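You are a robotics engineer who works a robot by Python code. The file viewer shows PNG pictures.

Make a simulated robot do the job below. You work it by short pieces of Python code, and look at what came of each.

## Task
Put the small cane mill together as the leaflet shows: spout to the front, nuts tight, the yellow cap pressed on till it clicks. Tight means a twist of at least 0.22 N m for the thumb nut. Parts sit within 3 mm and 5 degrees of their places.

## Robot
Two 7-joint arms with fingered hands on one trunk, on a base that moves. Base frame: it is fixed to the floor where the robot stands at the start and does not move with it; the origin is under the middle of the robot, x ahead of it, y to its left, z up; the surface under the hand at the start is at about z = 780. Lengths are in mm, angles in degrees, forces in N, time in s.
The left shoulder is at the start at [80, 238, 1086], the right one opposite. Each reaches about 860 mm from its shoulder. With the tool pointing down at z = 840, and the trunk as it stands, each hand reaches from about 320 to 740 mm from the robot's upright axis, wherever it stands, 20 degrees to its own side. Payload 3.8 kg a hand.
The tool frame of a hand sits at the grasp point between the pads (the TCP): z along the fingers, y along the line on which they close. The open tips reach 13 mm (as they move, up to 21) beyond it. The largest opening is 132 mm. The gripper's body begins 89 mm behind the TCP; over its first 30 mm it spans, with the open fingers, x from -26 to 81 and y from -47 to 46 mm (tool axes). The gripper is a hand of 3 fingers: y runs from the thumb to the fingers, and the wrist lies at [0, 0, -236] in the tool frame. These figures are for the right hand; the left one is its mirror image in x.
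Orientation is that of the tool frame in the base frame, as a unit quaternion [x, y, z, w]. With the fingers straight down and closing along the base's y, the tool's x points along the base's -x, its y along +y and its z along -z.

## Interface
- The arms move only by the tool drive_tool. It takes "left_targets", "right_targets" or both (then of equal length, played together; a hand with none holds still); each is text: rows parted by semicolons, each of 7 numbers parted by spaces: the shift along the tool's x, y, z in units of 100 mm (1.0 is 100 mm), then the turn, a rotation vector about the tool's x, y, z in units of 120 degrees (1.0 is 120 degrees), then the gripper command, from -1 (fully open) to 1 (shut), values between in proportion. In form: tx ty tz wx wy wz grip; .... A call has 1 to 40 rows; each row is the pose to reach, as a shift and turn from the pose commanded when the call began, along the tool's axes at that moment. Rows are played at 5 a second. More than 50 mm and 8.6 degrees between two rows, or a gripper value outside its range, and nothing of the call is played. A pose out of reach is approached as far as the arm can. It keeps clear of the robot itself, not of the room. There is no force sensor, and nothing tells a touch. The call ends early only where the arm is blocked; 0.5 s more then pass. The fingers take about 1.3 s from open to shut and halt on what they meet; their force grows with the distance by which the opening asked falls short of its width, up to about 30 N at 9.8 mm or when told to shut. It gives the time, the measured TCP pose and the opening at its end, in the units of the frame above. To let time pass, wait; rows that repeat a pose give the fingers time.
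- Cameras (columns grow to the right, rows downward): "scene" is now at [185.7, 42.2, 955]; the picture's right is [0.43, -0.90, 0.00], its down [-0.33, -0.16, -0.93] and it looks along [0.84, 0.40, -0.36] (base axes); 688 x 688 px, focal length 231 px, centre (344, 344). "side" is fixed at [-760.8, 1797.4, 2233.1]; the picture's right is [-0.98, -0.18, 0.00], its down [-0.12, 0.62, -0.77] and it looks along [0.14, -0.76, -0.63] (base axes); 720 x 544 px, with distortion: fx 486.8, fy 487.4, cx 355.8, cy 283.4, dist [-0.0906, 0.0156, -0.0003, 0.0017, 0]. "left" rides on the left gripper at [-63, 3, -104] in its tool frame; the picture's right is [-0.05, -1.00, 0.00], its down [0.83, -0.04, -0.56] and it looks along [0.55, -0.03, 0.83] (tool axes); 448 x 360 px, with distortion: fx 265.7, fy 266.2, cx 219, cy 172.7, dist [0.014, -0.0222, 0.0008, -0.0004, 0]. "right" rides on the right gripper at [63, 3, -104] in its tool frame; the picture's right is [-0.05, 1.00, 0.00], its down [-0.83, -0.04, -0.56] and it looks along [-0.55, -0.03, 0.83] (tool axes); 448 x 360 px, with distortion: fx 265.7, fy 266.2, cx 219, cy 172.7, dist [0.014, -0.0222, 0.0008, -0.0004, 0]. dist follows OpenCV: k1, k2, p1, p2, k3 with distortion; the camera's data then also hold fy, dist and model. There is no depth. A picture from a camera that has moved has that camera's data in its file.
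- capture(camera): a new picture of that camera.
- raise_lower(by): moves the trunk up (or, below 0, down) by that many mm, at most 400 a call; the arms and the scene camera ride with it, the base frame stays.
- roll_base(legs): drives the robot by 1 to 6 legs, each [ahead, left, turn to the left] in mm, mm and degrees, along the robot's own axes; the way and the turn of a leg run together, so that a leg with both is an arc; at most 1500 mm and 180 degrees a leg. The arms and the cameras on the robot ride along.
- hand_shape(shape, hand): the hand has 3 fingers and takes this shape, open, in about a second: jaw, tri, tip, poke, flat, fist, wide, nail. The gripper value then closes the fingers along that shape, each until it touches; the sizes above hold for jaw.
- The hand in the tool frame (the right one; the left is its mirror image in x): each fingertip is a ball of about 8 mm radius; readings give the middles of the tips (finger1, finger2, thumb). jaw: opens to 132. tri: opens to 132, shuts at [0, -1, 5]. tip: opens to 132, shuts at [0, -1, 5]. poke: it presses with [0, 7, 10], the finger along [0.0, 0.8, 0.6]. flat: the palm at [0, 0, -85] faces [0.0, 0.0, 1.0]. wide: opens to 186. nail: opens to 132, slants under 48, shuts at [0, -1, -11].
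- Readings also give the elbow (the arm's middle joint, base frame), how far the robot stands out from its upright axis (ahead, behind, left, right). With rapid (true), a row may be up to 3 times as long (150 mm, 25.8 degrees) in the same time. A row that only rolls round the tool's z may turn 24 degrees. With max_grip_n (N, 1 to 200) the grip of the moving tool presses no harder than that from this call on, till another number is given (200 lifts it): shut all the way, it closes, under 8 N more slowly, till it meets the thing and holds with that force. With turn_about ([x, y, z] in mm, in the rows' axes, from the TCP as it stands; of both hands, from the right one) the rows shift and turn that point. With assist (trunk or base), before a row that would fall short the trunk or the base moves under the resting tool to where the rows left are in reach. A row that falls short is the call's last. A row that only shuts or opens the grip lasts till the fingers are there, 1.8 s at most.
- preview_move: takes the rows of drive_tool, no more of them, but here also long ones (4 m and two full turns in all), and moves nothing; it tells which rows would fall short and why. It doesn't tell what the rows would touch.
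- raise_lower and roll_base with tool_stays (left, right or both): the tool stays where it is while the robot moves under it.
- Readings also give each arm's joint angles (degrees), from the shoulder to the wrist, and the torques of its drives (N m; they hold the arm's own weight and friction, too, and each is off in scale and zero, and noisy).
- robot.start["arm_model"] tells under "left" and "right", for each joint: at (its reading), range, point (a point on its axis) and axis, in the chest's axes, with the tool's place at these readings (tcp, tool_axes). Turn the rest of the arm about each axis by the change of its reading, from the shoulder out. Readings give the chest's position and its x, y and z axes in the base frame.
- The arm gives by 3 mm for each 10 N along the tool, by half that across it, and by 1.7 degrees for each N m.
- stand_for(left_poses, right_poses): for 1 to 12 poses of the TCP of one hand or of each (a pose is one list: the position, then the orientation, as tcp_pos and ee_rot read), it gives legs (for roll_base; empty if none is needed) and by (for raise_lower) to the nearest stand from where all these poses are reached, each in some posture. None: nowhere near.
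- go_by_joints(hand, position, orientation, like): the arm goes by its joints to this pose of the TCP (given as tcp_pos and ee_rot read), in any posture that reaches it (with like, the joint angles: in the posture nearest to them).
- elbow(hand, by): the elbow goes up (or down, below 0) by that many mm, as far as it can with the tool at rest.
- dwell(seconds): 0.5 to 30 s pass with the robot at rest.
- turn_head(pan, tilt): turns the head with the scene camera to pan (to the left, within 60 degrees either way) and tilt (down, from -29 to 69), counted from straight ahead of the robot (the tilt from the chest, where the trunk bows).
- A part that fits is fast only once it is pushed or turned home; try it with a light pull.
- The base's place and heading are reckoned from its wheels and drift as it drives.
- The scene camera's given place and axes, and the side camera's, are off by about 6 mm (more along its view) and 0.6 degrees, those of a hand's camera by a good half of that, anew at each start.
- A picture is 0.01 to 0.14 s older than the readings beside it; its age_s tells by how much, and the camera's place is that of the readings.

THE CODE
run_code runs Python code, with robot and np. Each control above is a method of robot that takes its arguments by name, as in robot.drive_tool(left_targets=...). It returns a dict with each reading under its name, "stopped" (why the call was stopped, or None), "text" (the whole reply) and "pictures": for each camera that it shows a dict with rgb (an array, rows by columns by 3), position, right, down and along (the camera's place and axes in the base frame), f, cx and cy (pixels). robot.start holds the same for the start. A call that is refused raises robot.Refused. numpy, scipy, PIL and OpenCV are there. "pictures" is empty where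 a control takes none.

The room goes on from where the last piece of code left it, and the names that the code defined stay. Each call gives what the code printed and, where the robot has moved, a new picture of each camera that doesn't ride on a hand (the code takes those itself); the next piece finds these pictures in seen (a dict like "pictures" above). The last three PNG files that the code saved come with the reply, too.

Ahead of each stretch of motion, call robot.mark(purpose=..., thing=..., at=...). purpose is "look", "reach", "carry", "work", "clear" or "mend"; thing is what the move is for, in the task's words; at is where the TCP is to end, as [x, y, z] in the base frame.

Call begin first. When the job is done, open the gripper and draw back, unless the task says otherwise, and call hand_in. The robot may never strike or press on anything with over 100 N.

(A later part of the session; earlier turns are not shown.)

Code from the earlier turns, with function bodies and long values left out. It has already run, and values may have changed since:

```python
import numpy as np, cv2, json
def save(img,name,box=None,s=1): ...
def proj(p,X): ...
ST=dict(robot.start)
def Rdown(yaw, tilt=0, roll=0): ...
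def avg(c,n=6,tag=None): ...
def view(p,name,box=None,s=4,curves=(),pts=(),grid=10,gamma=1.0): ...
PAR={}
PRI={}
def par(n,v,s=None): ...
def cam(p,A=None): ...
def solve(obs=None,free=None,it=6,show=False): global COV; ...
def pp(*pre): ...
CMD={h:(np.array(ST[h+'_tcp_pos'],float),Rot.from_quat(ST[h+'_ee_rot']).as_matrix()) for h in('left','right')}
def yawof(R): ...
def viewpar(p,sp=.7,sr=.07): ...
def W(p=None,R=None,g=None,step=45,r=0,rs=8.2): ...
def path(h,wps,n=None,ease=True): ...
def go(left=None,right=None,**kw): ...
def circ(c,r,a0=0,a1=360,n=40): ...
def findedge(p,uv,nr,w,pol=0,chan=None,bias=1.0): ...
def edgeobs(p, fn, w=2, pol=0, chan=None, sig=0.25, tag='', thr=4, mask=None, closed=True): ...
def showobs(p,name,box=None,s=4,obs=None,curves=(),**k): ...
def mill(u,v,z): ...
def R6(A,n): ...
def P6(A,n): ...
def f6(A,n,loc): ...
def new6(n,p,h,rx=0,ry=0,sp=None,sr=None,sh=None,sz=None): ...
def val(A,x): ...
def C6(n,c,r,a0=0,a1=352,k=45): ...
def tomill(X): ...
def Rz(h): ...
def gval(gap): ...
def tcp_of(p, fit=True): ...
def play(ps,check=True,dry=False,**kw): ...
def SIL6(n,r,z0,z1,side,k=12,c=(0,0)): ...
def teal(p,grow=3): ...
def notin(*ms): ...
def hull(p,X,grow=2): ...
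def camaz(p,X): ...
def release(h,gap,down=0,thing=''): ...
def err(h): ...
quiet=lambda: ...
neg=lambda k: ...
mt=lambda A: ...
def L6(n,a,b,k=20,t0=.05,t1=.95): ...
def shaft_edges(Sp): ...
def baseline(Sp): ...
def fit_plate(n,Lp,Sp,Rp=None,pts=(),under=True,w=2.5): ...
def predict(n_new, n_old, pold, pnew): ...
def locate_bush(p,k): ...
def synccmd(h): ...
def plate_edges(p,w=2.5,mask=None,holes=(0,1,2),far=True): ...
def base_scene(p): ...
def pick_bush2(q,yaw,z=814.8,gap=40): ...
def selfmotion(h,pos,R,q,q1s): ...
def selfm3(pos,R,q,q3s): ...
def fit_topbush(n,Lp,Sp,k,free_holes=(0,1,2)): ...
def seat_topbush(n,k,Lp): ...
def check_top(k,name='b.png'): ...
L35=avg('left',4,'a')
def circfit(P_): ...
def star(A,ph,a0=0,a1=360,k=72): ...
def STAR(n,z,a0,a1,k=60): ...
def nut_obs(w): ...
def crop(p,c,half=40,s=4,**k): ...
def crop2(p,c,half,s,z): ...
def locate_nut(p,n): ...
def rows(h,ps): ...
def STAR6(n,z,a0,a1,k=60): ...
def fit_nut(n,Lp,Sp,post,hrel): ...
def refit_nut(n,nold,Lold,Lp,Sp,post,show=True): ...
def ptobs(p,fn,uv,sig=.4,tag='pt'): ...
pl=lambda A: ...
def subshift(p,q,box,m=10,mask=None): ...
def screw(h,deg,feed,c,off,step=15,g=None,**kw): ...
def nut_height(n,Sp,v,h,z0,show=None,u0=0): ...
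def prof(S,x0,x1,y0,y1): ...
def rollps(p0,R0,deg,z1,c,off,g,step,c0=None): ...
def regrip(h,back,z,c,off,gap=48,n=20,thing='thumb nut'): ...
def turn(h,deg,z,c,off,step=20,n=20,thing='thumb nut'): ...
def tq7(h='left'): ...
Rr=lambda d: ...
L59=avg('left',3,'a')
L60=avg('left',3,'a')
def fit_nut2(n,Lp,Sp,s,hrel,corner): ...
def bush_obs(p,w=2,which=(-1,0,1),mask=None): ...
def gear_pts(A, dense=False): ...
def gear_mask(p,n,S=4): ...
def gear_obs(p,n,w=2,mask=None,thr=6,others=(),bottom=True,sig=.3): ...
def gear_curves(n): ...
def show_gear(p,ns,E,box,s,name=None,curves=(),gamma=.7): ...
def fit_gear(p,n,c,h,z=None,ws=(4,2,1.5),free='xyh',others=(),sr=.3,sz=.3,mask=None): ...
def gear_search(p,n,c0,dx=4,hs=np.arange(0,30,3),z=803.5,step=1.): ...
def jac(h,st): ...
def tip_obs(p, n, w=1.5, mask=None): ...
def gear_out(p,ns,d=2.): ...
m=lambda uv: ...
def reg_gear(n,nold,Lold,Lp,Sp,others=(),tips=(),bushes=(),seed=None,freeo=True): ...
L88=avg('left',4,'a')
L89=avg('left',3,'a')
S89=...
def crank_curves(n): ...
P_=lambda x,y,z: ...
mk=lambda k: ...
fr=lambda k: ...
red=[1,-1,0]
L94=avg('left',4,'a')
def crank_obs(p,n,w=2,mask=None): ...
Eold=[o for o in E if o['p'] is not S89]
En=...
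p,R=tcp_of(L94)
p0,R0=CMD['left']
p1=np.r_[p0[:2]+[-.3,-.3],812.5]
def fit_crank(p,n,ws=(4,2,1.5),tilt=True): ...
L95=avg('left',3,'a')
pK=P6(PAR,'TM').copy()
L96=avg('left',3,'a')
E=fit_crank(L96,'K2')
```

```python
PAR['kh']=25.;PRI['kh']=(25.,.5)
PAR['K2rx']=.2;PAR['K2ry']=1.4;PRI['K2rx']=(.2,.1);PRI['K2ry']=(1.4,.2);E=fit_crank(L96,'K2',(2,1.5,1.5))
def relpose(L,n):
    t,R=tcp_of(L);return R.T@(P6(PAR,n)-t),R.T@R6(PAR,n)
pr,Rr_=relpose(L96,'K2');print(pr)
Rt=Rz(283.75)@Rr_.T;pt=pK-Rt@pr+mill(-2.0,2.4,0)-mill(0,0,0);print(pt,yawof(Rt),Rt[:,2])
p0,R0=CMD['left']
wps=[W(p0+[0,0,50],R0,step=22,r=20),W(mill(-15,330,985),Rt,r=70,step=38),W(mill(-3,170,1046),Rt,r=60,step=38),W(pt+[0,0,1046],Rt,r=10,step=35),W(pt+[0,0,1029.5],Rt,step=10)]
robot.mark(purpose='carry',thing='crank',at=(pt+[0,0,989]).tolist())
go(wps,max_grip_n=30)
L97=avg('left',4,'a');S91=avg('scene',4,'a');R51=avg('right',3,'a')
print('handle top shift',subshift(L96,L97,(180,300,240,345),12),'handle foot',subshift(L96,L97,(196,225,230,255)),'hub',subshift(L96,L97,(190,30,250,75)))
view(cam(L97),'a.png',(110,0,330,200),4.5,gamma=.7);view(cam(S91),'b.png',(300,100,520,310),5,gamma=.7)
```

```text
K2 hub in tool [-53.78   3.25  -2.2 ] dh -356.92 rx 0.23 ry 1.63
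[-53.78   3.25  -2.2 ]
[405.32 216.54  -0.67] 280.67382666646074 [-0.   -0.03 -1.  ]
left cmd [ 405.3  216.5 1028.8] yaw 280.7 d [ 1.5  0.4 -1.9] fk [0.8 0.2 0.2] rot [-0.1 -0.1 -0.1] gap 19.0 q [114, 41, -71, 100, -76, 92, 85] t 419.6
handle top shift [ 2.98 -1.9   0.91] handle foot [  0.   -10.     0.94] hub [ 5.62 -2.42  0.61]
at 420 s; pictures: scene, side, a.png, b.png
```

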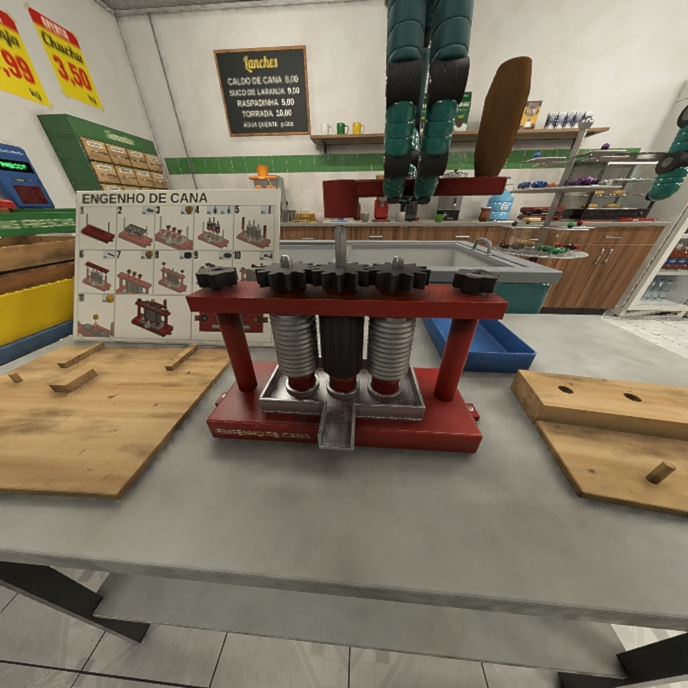

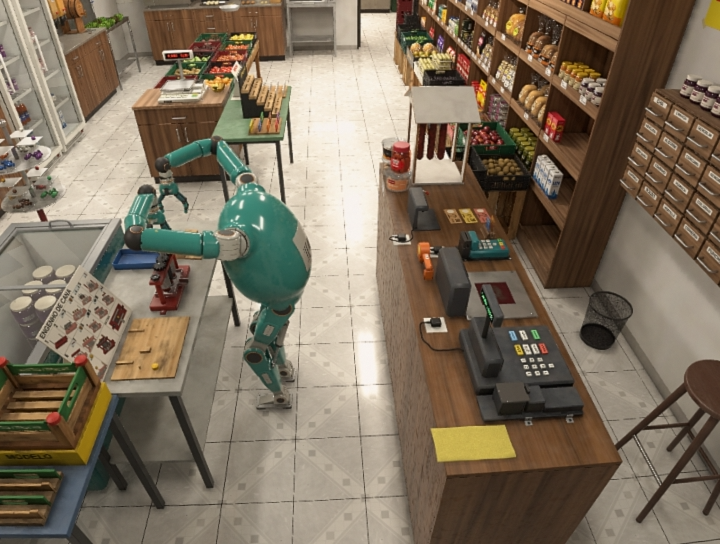

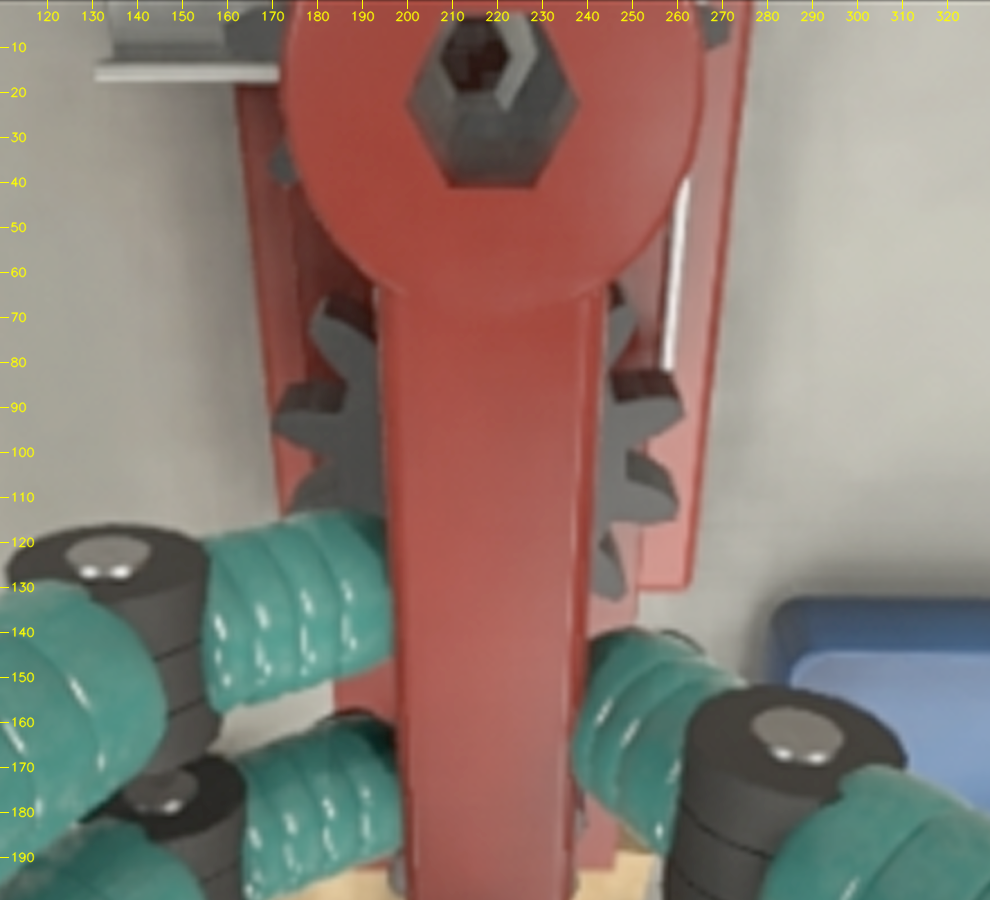

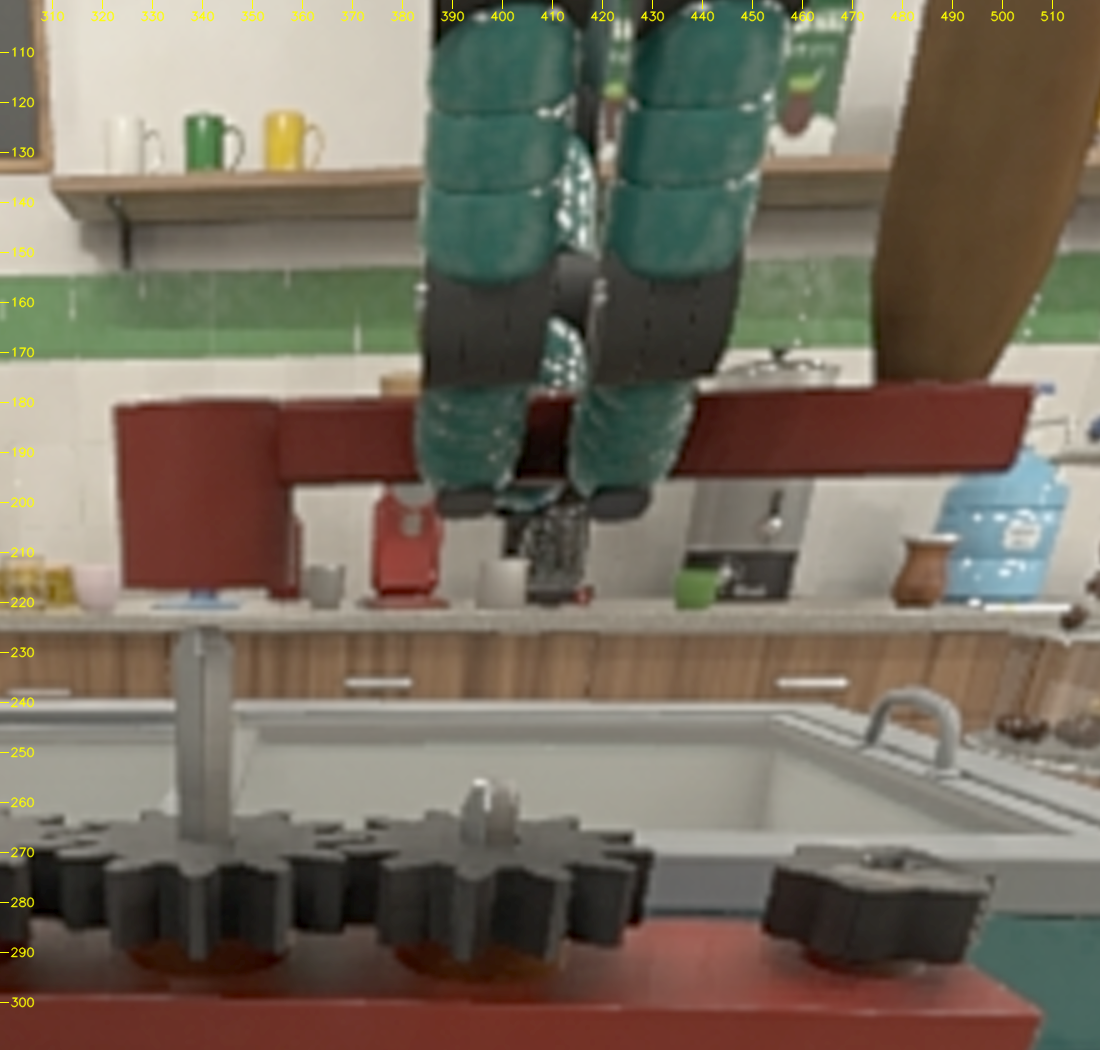

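```python
def hex_obs(p,fn6,r,z,faces,w,pol,chan=None,thr=4,ph=30,sig=.4,k=4):
    c=cam(p);E=[]
    for f in faces:
        def fn(A,o=None,f=f):
            a=np.radians([ph+60*f,ph+60+60*f]);V=np.c_[np.cos(a),np.sin(a),[0,0]]*val(A,r);t=np.linspace(.25,.75,k)[:,None];return f6(A,fn6,V[0]*(1-t)+V[1]*t+[0,0,val(A,z)])
        uv=proj(c,fn(PAR));tg=uv[-1]-uv[0];nr=np.array([tg[1],-tg[0]]);nr/=np.linalg.norm(nr)
        if (uv.mean(0)-proj(c,f6(PAR,fn6,[[0,0,val(PAR,z)]]))[0])@nr<0: nr=-nr
        nr=np.tile(nr,(k,1));ok=uv[:,1]>2.5
        if not ok.any(): continue
        e,st=findedge(p,uv,nr,w,pol,chan);ok&=st>thr
        if ok.sum(): E.append(dict(p=p,fn=(lambda fn,ok:lambda A,o=None:fn(A)[ok])(fn,ok),uv=e[ok],n=nr[ok],sig=sig,tag='hex'))
    return E
Lp,Sp,n=L97,S91,'K3';viewpar(Lp,2.5);viewpar(Sp,2,.2);vl='v%d_'%Lp['id'];vs='v%d_'%Sp['id']
for i,x in enumerate((1.4,3.6,.8)): PAR[vl+str(i)]=x
with quiet(): solve(ptobs(Lp,lambda A,o=None:P6(A,'TM')[None],[214.7,12.]),lambda k:k in(vl+'0',vl+'1'))
predict(n,'K2',L96,Lp);ts=teal(Sp,3)
for w in(3,1.5):
    Es=plate_edges(Sp,w,notin(ts),holes=(),far=False)+base_scene(Sp)
    with quiet(): solve(Es,lambda k:k.startswith(vs))
for w in(4,2):
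    Ek=crank_obs(Lp,n,w)
    with quiet(): solve(Ek,lambda k:k in(n+'x',n+'y',n+'h'))
new6('GR',np.r_[P6(PAR,'TR')[:2],964.2],-.8,sr=.1,sz=.3,sp=.3,sh=3)
def crank_all(n): return crank_curves(n)+[f6(PAR,n,circ([0,0,-PAR['kh']],PAR['khx'],30,390,7))]
hx=lambda t:f6(PAR,t,circ([0,0,0],PAR['tipr'],0,360,7))
a=view(cam(Lp),None,(160,0,280,140),5,gamma=.7,curves=crank_all(n)+[hx('TM')]+gear_curves('GR'));b=view(cam(Sp),None,(315,160,515,240),3,gamma=.7,curves=crank_all(n)+[hx('TM')])
c=view(cam(Lp),None,(190,0,250,46),10,gamma=.5)
save(np.hstack([a,np.vstack([b,c])]),'a.png')
```

```text
at 420 s; pictures: a.png
```

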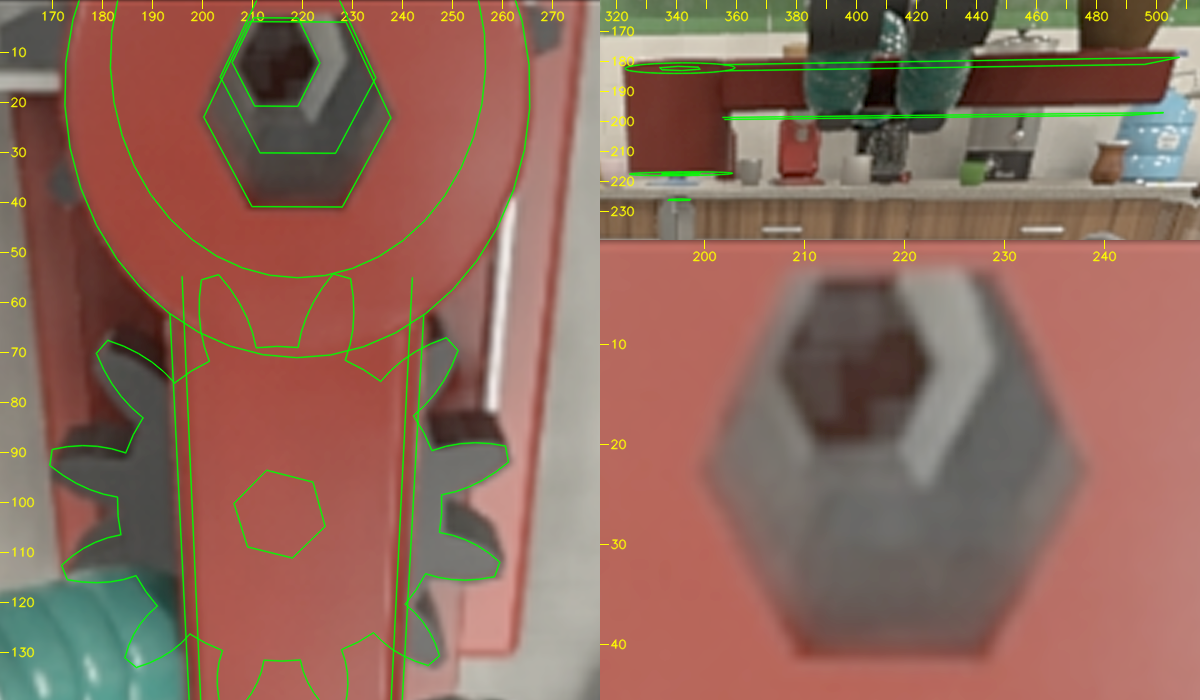

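```python
par('khr',12.3,1.);par('khy',0,1.)
def handle_obs(p,n,w=3): return sum([edgeobs(p,SIL6(n,'khr',36,44,sd,6,(114,'khy')),w,closed=False,chan=[1,0,0] if p is not L97 else [0,0,1],tag='handle',sig=.3,thr=3) for sd in(-1,1)],[])
for w in(4,2):
    Eh=handle_obs(L94,'K0',w)
    with quiet(): solve(Eh,lambda k:k in('khr','khy'))
pp('khr','khy');PRI[n+'rx']=(0,2);PRI[n+'ry']=(0,2);PRI['kh']=(25,3);PRI['kt']=(11.6,1)
for w in(3.5,2,1.5):
    tl=teal(Lp,3);hb=hull(Lp,np.r_[f6(PAR,n,circ([0,0,0],15))],3)|hull(Lp,np.vstack(crank_curves(n)[:2]),3);m=notin(tl,hb)
    Ek=crank_obs(Lp,n,w)+handle_obs(Lp,n,w)
    Em=hex_obs(Lp,'TM','tipr',0,range(6),1.5,1,ph=0,chan=[0,1,1])+gear_obs(Lp,'GR',min(w,2),m,thr=10,sig=.5)
    Em+=edgeobs(Lp,L6('PL',(neg('Pw'),neg('Pl'),0),(neg('Pw'),0,0),50),2,closed=False,tag='side',chan=[1,-1,0],mask=lambda uv:m(uv)&gear_out(Lp,['GR'])(uv),thr=8,sig=.6)
    ms=notin(ts)
    Ec=edgeobs(Sp,L6(n,(18,mk('kw'),0),(98,mk('kw'),0),30),w,closed=False,chan=[0,1,0],tag='top',mask=ms,thr=25)+edgeobs(Sp,L6(n,(18,'kw',mk('kt')),(120,'kw',mk('kt')),30),w,closed=False,chan=[0,1,0],tag='bot',mask=ms,thr=25)
    az=camaz(Sp,P6(PAR,n))-PAR[n+'h']
    Ec+=edgeobs(Sp,C6(n,(0,0,0),'kr',az-60,az+60,12),w,closed=False,chan=[0,1,0],tag='hubtop',thr=25)+edgeobs(Sp,C6(n,(0,0,mk('kh')),'kr',az+120,az+240,12),w,closed=False,chan=[0,1,0],tag='hubbot',thr=20)
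    for sd in(-1,1): Ec+=edgeobs(Sp,SIL6(n,'kr',-23,-14,sd,6),min(w,2),closed=False,chan=[0,1,0],tag='hubside',thr=25)+edgeobs(Sp,SIL6('TM',5.7,-27,-12,sd,6),1.5,closed=False,tag='shaft',thr=8,sig=.6)
    E=Ek+Em+Ec+Es
    solve(E,lambda k:k.startswith((n,vl,vs)) or k in('kh','kt','GRh'))
pp(n,vl,'kh','kt','GRh');print(tomill(f6(PAR,n,[[0,0,0],[0,0,-PAR['kh']],[114,0,0]])),tomill(P6(PAR,'TM')))
a=showobs(Lp,None,(150,0,290,360),2.2,obs=E,gamma=.7,grid=40);b=showobs(Sp,None,(315,160,515,290),4,obs=E,gamma=.7)
save(np.hstack([a,np.vstack([b,np.zeros((a.shape[0]-b.shape[0],b.shape[1],3),np.uint8)])]),'a.png')
```

```text
khr=12.88(0.05)  khy=-0.24(0.05)
median abs px 0.21
median abs px 0.21
median abs px 0.21
kt=11.48(0.11)  kh=27.48(0.13)  khx=6.17(0.00)  v237_0=0.14(0.16)  v237_1=4.62(0.17)  v237_2=0.31(0.18)  v237_3=-0.02(0.06)  v237_4=-0.12(0.06)  v237_5=0.03(0.07)  K3x=396.19(0.07)  K3y=267.06(0.07)  K3z=1032.11(0.10)  K3h=-76.56(0.07)  K3rx=2.36(0.13)  K3ry=-0.17(0.07)  GRh=-2.19(0.36)  khr=12.88(0.00)  khy=-0.24(0.00)
[[   1.48   -0.38 1032.11]
 [   2.61   -0.47 1004.65]
 [   1.12 -114.38 1032.44]] [[ -0.01  -0.11 999.16]]
at 420 s; pictures: a.png
```

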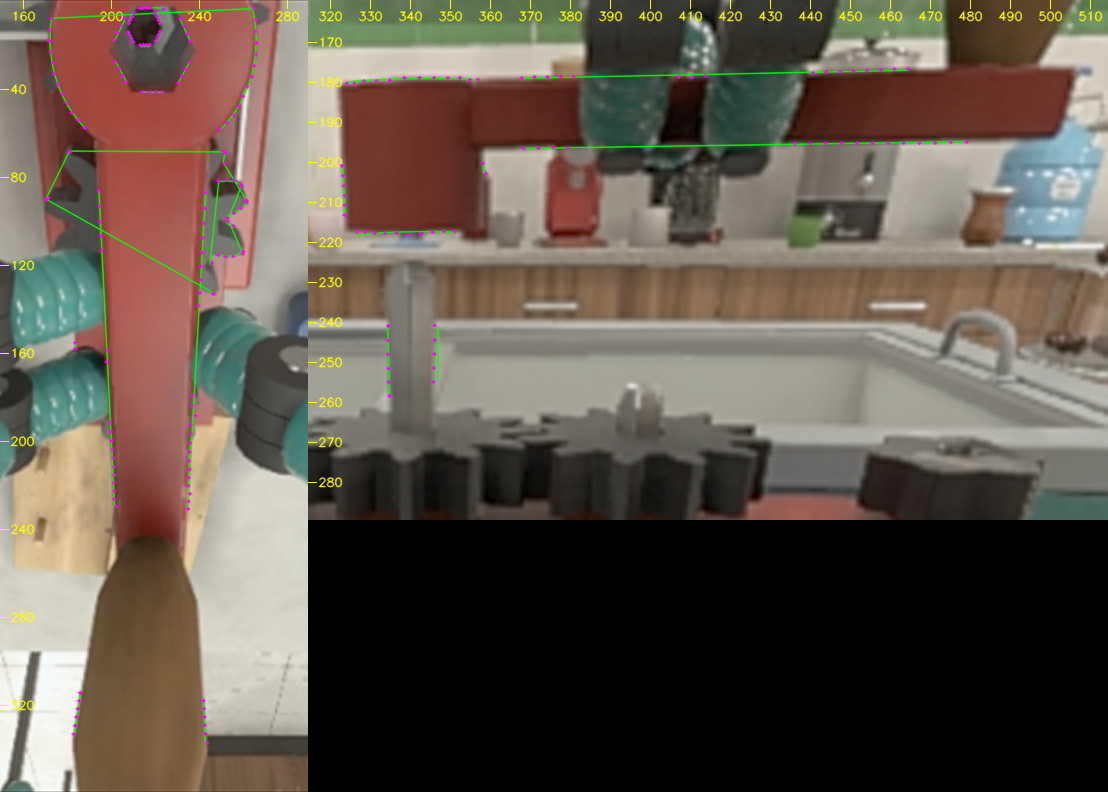

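```python
for k in('kh','kt'): PRI[k]=(PAR[k],.05)
p0,R0=CMD['left'];Rn_=R6(PAR,'K3');Pn=P6(PAR,'K3');T=Rz(283.75)@Rn_.T
Pt=np.r_[P6(PAR,'TM')[:2],Pn[2]];pk0=Pt+T@(p0-Pn)+[.5,.1,0];Rk1=T@R0;print(pk0-p0,yawof(Rk1),Rk1[:,2])
robot.mark(purpose='carry',thing='crank',at=(pk0-[0,0,41]).tolist())
play({'left':[(pk0-[0,0,z],Rk1,1.) for z in(1,2.5,5.5,9,12.5)]},max_grip_n=30);tq1=np.array(ST['left_joint torques']);print(tq1)
L98=avg('left',4,'a');S92=avg('scene',4,'a')
print('handle top shift',subshift(L97,L98,(180,300,245,345),12),'hub',subshift(L97,L98,(180,35,258,72)),'scene hub',subshift(S91,S92,(318,175,350,200),22),'scene end',subshift(S91,S92,(470,165,508,197),22))
save(np.hstack([view(cam(L98),None,(160,0,280,120),4.35,gamma=.7),view(cam(S92),None,(315,160,515,290),4.016,gamma=.7)]),'a.png')
```

```text
[-0.88  0.04 -0.03] 281.0432480482665 [-0.04 -0.04 -1.  ]
left cmd [ 404.4  216.6 1016.3] yaw 281.0 d [-0.6  0.2 -0.6] fk [-0.1  0.8  0.5] rot [0.1 0.2 0.3] gap 19.0 q [113, 40, -72, 98, -75, 92, 85] t 420.9
[14.46  3.53  7.33 -0.9  -0.01 -0.08  0.01]
handle top shift [-0.12  0.43  0.99] hub [ 0.13 -0.36  0.85] scene hub [-0.88 16.42  0.95] scene end [-5.67 18.84  0.88]
at 421 s; pictures: scene, side, a.png
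```

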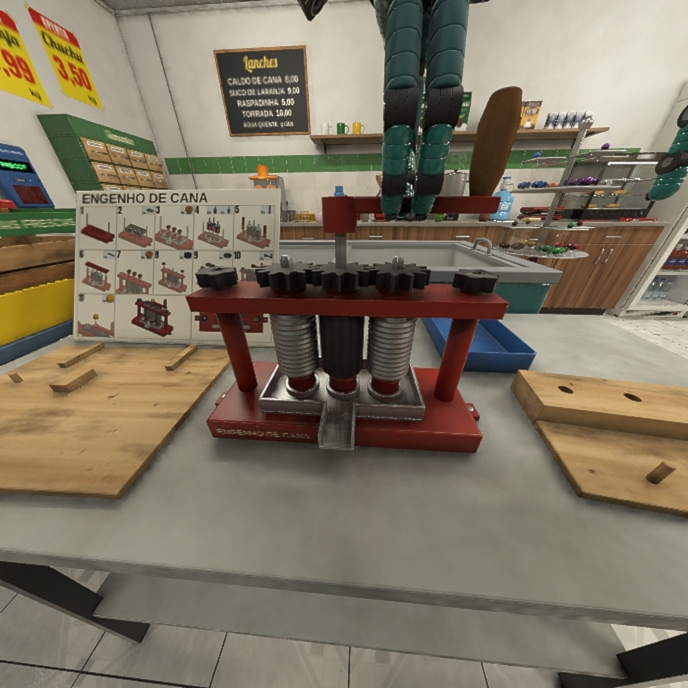

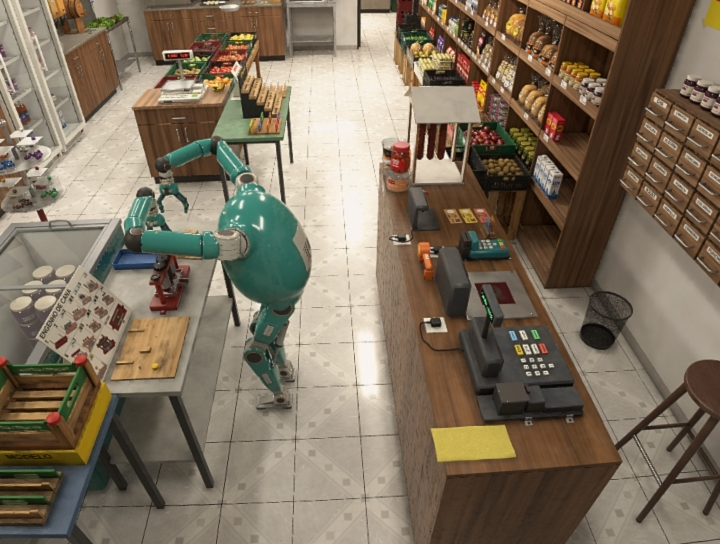

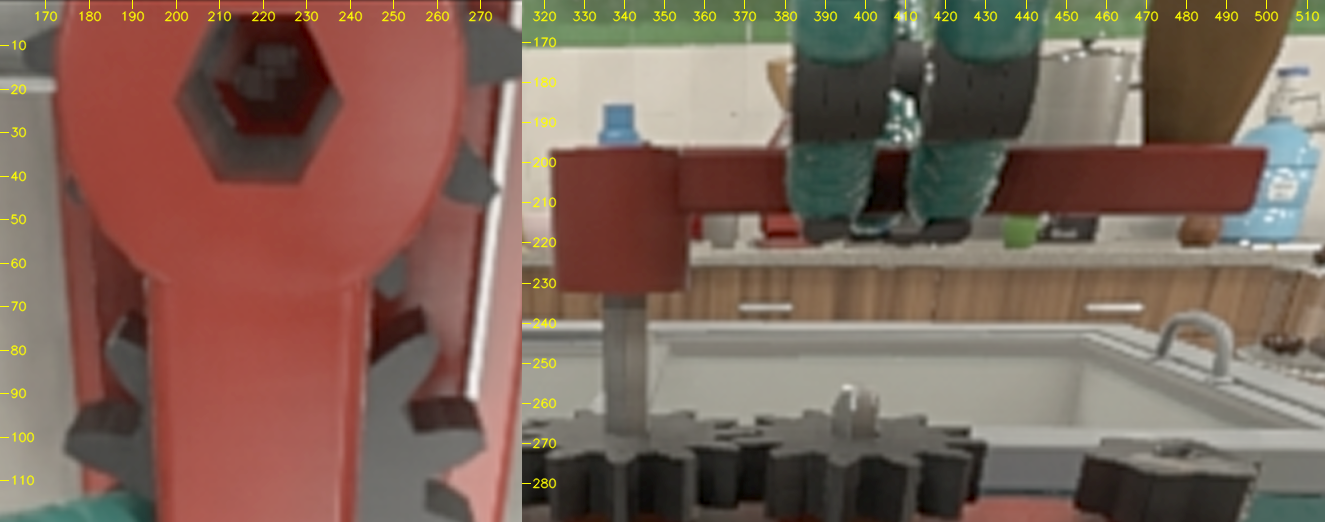

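```python
robot.mark(purpose='carry',thing='crank',at=(pk0-[0,0,41]).tolist())
play({'left':[(pk0-[0,0,z],Rk1,1.) for z in(16,21,26)]},max_grip_n=30);print(np.array(ST['left_joint torques'])-tq1)
L99=avg('left',3,'a');S93=avg('scene',3,'a')
sh=subshift(L98,L99,(180,300,245,345),14);print('handle top shift',sh,'scene hub',subshift(S92,S93,(318,191,350,216),22),err('left'))
if abs(sh[1])<2.5 and np.abs(err('left')).max()<2:
    play({'left':[(pk0-[0,0,z],Rk1,1.) for z in(31,36,39,40.6)]},max_grip_n=30);print(np.array(ST['left_joint torques'])-tq1)
    L100=avg('left',3,'a');S94=avg('scene',3,'a');print('handle top shift',subshift(L99,L100,(180,300,245,345),14))
else: L100,S94=L99,S93
save(np.hstack([view(cam(L100),None,(160,0,280,120),4.35,gamma=.7),view(cam(S94),None,(315,170,515,300),4.016,gamma=.7)]),'a.png')
```

```text
left cmd [ 404.4  216.6 1002.8] yaw 281.0 d [-0.3 -0.2 -1.4] fk [-0.2  1.1  0.1] rot [0.1 0.3 0.2] gap 19.0 q [112, 40, -72, 99, -76, 91, 85] t 421.8
[ 0.56  0.57  0.15  0.15  0.06  0.24 -0.02]
handle top shift [-0.11  0.49  0.99] scene hub [ 0.53 20.77  0.87] [-0.27  0.48 -0.66]
left cmd [404.4 216.6 988.2] yaw 281.0 d [-0.2  0.   0.5] fk [0.3 1.4 0.3] rot [0.1 0.3 0.2] gap 19.0 q [110, 40, -73, 99, -78, 90, 85] t 422.9
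[ 0.24  0.48  0.12  0.13  0.03  0.28 -0.04]
handle top shift [0.2  1.5  0.99]
at 423 s; pictures: scene, side, a.png
```

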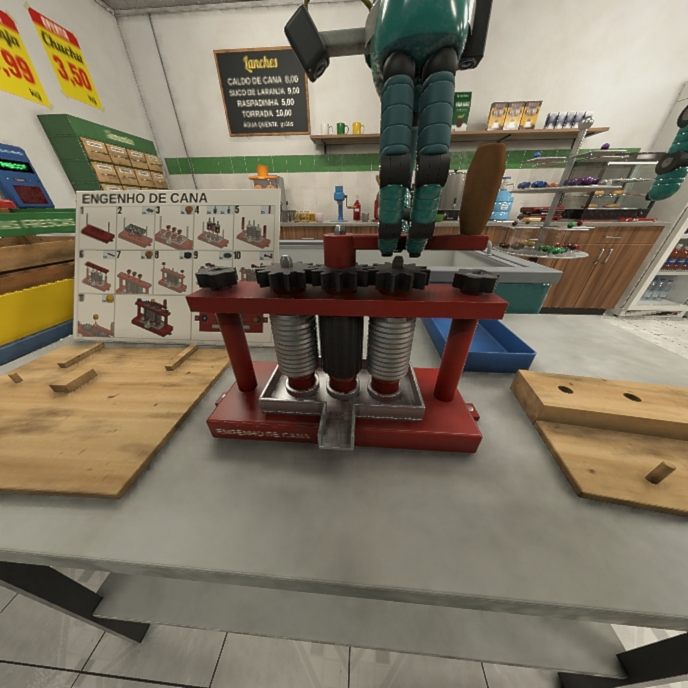

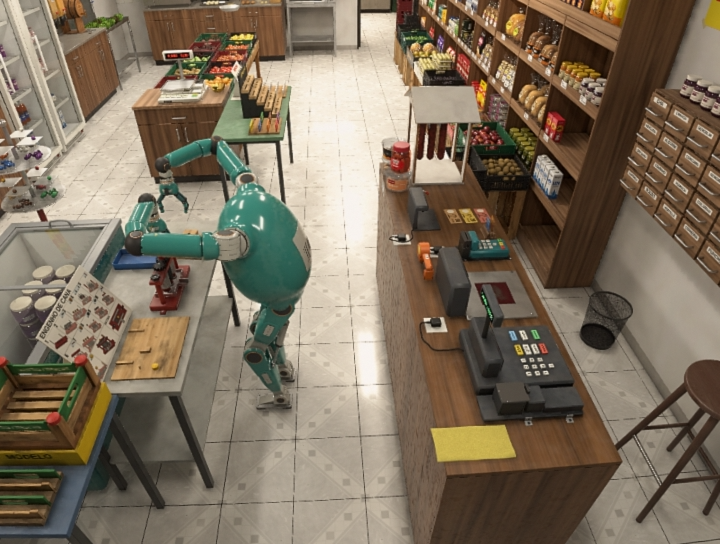

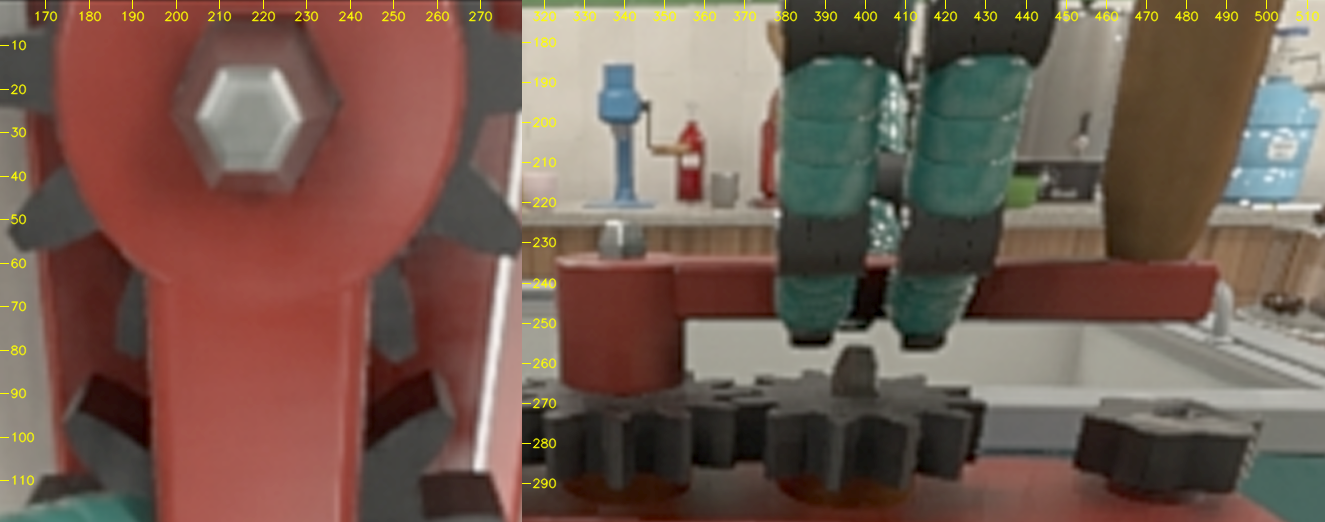

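```python
viewpar(S94,2,.2)
for w in(3,1.5):
    Es=plate_edges(S94,w,notin(teal(S94,3)),holes=(),far=False)+base_scene(S94)
    with quiet(): solve(Es,lambda k:k.startswith('v%d_'%S94['id']))
c=P6(PAR,'TM')
a=view(cam(S94),None,(310,215,370,295),8,gamma=.7,curves=[circ(np.r_[c[:2],964.2],14.85),circ(np.r_[c[:2],991.7],14.85),circ(c,3.8)]);b=view(cam(S94),None,(310,215,370,295),8,gamma=.7)
save(np.hstack([a,b]),'a.png')
cc=np.array([230.5,732.1]);ims=[]
for L in(L88,L89,L59,L60):
    uu,vv=proj(cam(L),np.r_[cc,797])[0].astype(int);uu=min(max(uu,45),403);vv=min(max(vv,45),315)
    ims.append(view(cam(L),None,(uu-45,vv-45,uu+45,vv+45),6,gamma=1.3,grid=20))
save(np.vstack([np.hstack(ims[:2]),np.hstack(ims[2:])]),'b.png')
```

```text
at 423 s; pictures: a.png, b.png
```

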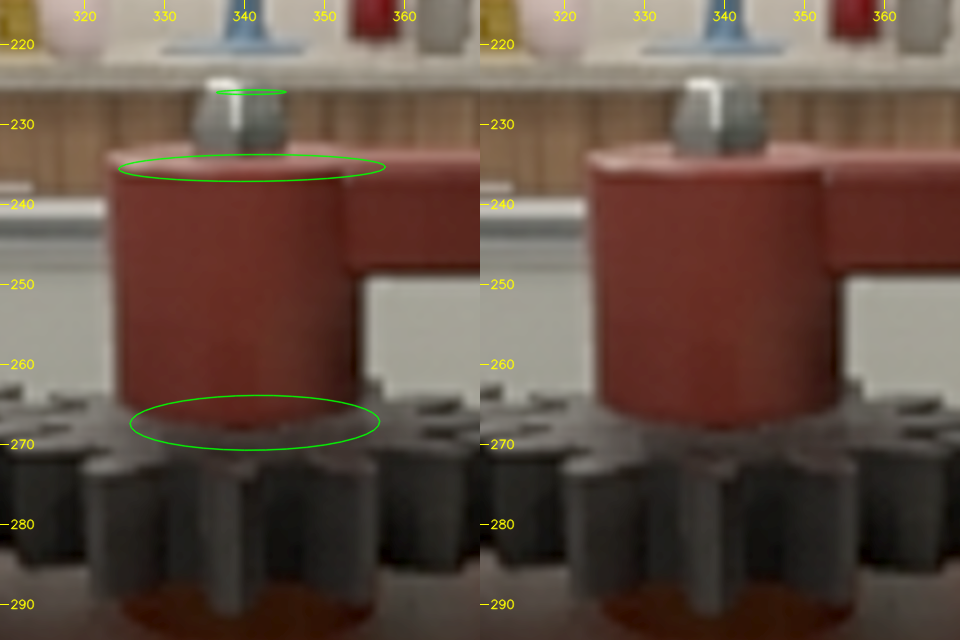

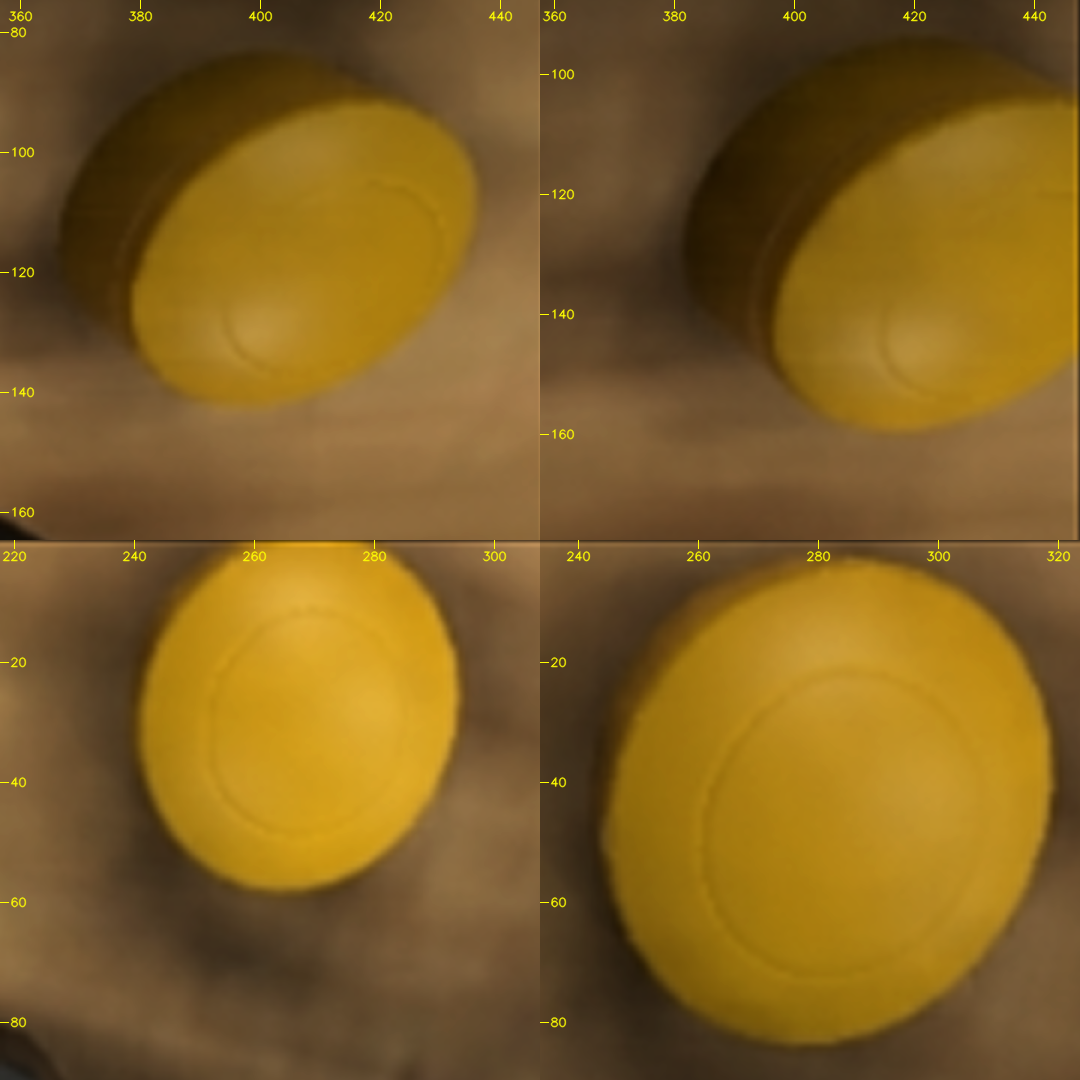

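```python
for k,v in dict(yr=12.8,yh=12.,yq=8.,yd=2.).items(): par(k,v,4.)
new6('Y0',[230.,732.,801.],0,sr=.01,sz=5,sp=4,sh=.01)
yel=[0,1,-1]
def cap_obs(p,n,w=2,bottom=True,mask=None):
    m0=notin(teal(p,3));H,Wd=p['rgb'].shape[:2];m=lambda uv:m0(uv)&(uv[:,1]>3)&(uv[:,0]<Wd-4)&(uv[:,0]>3)&(True if mask is None else mask(uv))
    az=camaz(p,P6(PAR,n))-PAR[n+'h'];o=cam(p)['position']-P6(PAR,n);obl=np.hypot(*o[:2])>PAR['yr']*2
    E=edgeobs(p,C6(n,(0,0,0),'yr',az+95,az+265,30),w,-1,chan=yel,tag='rimfar',mask=m,thr=6)
    E+=edgeobs(p,C6(n,(0,0,0),'yr',az-60,az+60,20),w,-1,chan=[1,1,0],tag='rimnear',mask=m,thr=6,sig=.4)
    if bottom and obl: E+=edgeobs(p,C6(n,(0,0,mk('yh')),'yr',az-70,az+70,20),w,-1,chan=yel,tag='bottom',mask=m,thr=4,sig=.4)
    return E
Ls=(L88,L89,L59,L60)
for L in Ls:
    viewpar(L)
    for i in range(3): PRI['v%d_%d'%(L['id'],i)]=(0,1.);PAR['v%d_%d'%(L['id'],i)]=0
for w in(7,4,2):
    E=sum([cap_obs(L,'Y0',w,L in(L88,L89) if False else (L is L88 or L is L89)) for L in Ls],[])
    solve(E,lambda k:k in('Y0x','Y0y','Y0z','yr','yh') or any(k.startswith('v%d_'%L['id']) for L in Ls))
pp('Y0','yr','yh',*['v%d_'%L['id'] for L in Ls])
Er=ptobs(L88,lambda A,o=None:f6(A,'Y0',[[0,0,A['yd']]]),[412.8,121.3])+ptobs(L60,lambda A,o=None:f6(A,'Y0',[[0,0,A['yd']]]),[283.8,47.])
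solve(Er,lambda k:k=='yd');pp('yd');ims=[]
for L in Ls:
    uu,vv=proj(cam(L),np.r_[cc,797])[0].astype(int);uu=min(max(uu,45),403);vv=min(max(vv,45),315)
    ims.append(showobs(L,None,(uu-45,vv-45,uu+45,vv+45),5,obs=E,grid=20,curves=[f6(PAR,'Y0',circ([0,0,PAR['yd']],8))]))
save(np.vstack([np.hstack(ims[:2]),np.hstack(ims[2:])]),'b.png')
```

```text
median abs px 0.18
median abs px 0.13
median abs px 0.12
v170_0=-1.37(0.61)  v170_1=0.92(0.58)  v170_2=-0.46(0.69)  v170_3=-0.01(0.07)  v170_4=-0.01(0.07)  v170_5=-0.01(0.07)  v223_0=-0.23(0.69)  v223_1=1.18(0.55)  v223_2=0.15(0.60)  v223_3=-0.02(0.07)  v223_4=-0.00(0.07)  v223_5=0.01(0.07)  v225_0=-0.36(0.69)  v225_1=0.65(0.57)  v225_2=1.14(0.61)  v225_3=-0.00(0.07)  v225_4=-0.02(0.07)  v225_5=-0.00(0.07)  yr=13.07(0.10)  yh=12.93(0.18)  Y0x=229.54(0.52)  Y0y=731.56(0.57)  Y0z=800.55(1.01)  Y0h=0.00(0.00)  Y0rx=0.00(0.00)  Y0ry=0.00(0.00)  v172_0=-0.02(0.61)  v172_1=0.63(0.63)  v172_2=1.40(0.56)  v172_3=-0.01(0.07)  v172_4=-0.01(0.07)  v172_5=-0.00(0.07)
median abs px 0.67
yd=4.11(0.31)
at 423 s; pictures: b.png
```

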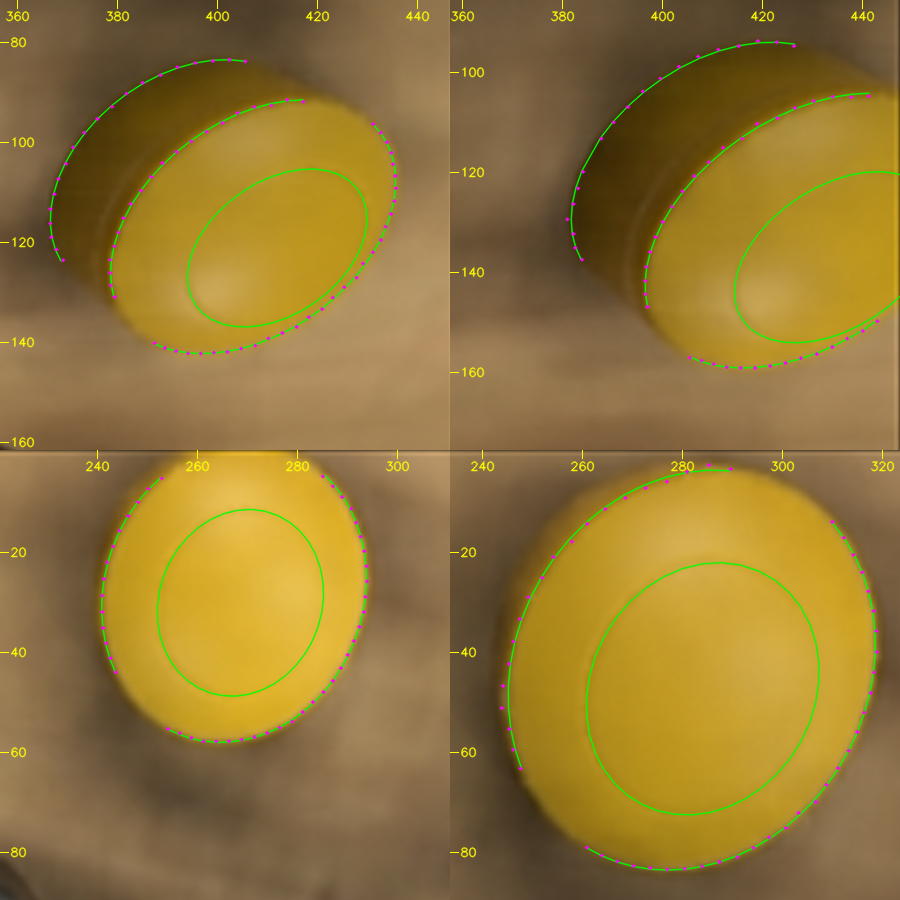

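```python
p0,R0=CMD['left'];p1=p0+mill(0,-.8,-1.6)-mill(0,0,0)
robot.mark(purpose='carry',thing='crank',at=p1.tolist())
play({'left':[(p1,R0,1.)]},max_grip_n=30)
release('left',38,thing='crank')
S95=avg('scene',3,'a')
p0,R0=CMD['left'];Ry=Rdown(283.6);Y=np.array([230.0,732.0,0])-2.0*Ry[:,1];g44=gval(44)
wps=[W(p0+[0,0,45],R0,gval(40),step=25,r=15),W(mill(-25,120,1036),Ry,g44,r=60),W(Y+[30,-90,940],Ry,r=50),W(Y+[0,0,862],Ry,r=10,step=38),W(Y+[0,0,825],Ry,step=16)]
ps=path('left',wps)
back=[(Y+[0,0,805],Ry,g44),(Y+[0,0,870],Ry,g44),(Y+[30,-90,950],Ry,g44),(mill(-20,130,1040),Ry,g44),(mill(0,0,1040),Ry,g44),(mill(0,0,1000),Ry,g44)]
r=robot.preview_move(left_targets=rows('left',ps+back));print(len(ps),r['text'][:200])
assert 'every row is in reach' in r['text']
robot.mark(purpose='reach',thing='yellow cap',at=(Y+[0,0,805]).tolist())
play({'left':ps})
L101=avg('left',4,'a');S96=avg('scene',4,'a')
view(cam(L101),'a.png',(100,40,340,240),4,gamma=1,curves=[f6(PAR,'Y0',circ([0,0,0],13))]);view(cam(S96),'b.png',(180,130,520,320),3.5,gamma=.7)
```

```text
left cmd [404.6 215.8 986.6] yaw 281.0 d [ 0.9  0.4 -0.7] fk [ 0.2  2.3 -0.3] rot [0.1 0.3 0.2] gap 18.8 q [110, 40, -73, 99, -78, 90, 85] t 423.4
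left cmd [404.6 215.8 986.6] yaw 281.0 d [ 0.9  0.4 -0.8] fk [ 0.5  2.4 -0.3] rot [0.1 0.3 0.2] gap 39.6 q [110, 40, -73, 99, -78, 90, 85] t 424.7
19 every row is in reach
left fingertips at the last pose, as now bent (base frame): [[366.0, 273.0, 995.0], [371.0, 249.0, 995.0], [422.0, 274.0, 996.0]]
left cmd [231.9 732.5 825. ] yaw 283.6 d [-0.1 -1.   0.4] fk [0.5 0.2 1.4] rot [ 0.1  0.1 -0.1] gap 45.2 q [66, 110, -82, 107, -79, 54, 14] t 429.0
at 429 s; pictures: scene, side, a.png, b.png
```

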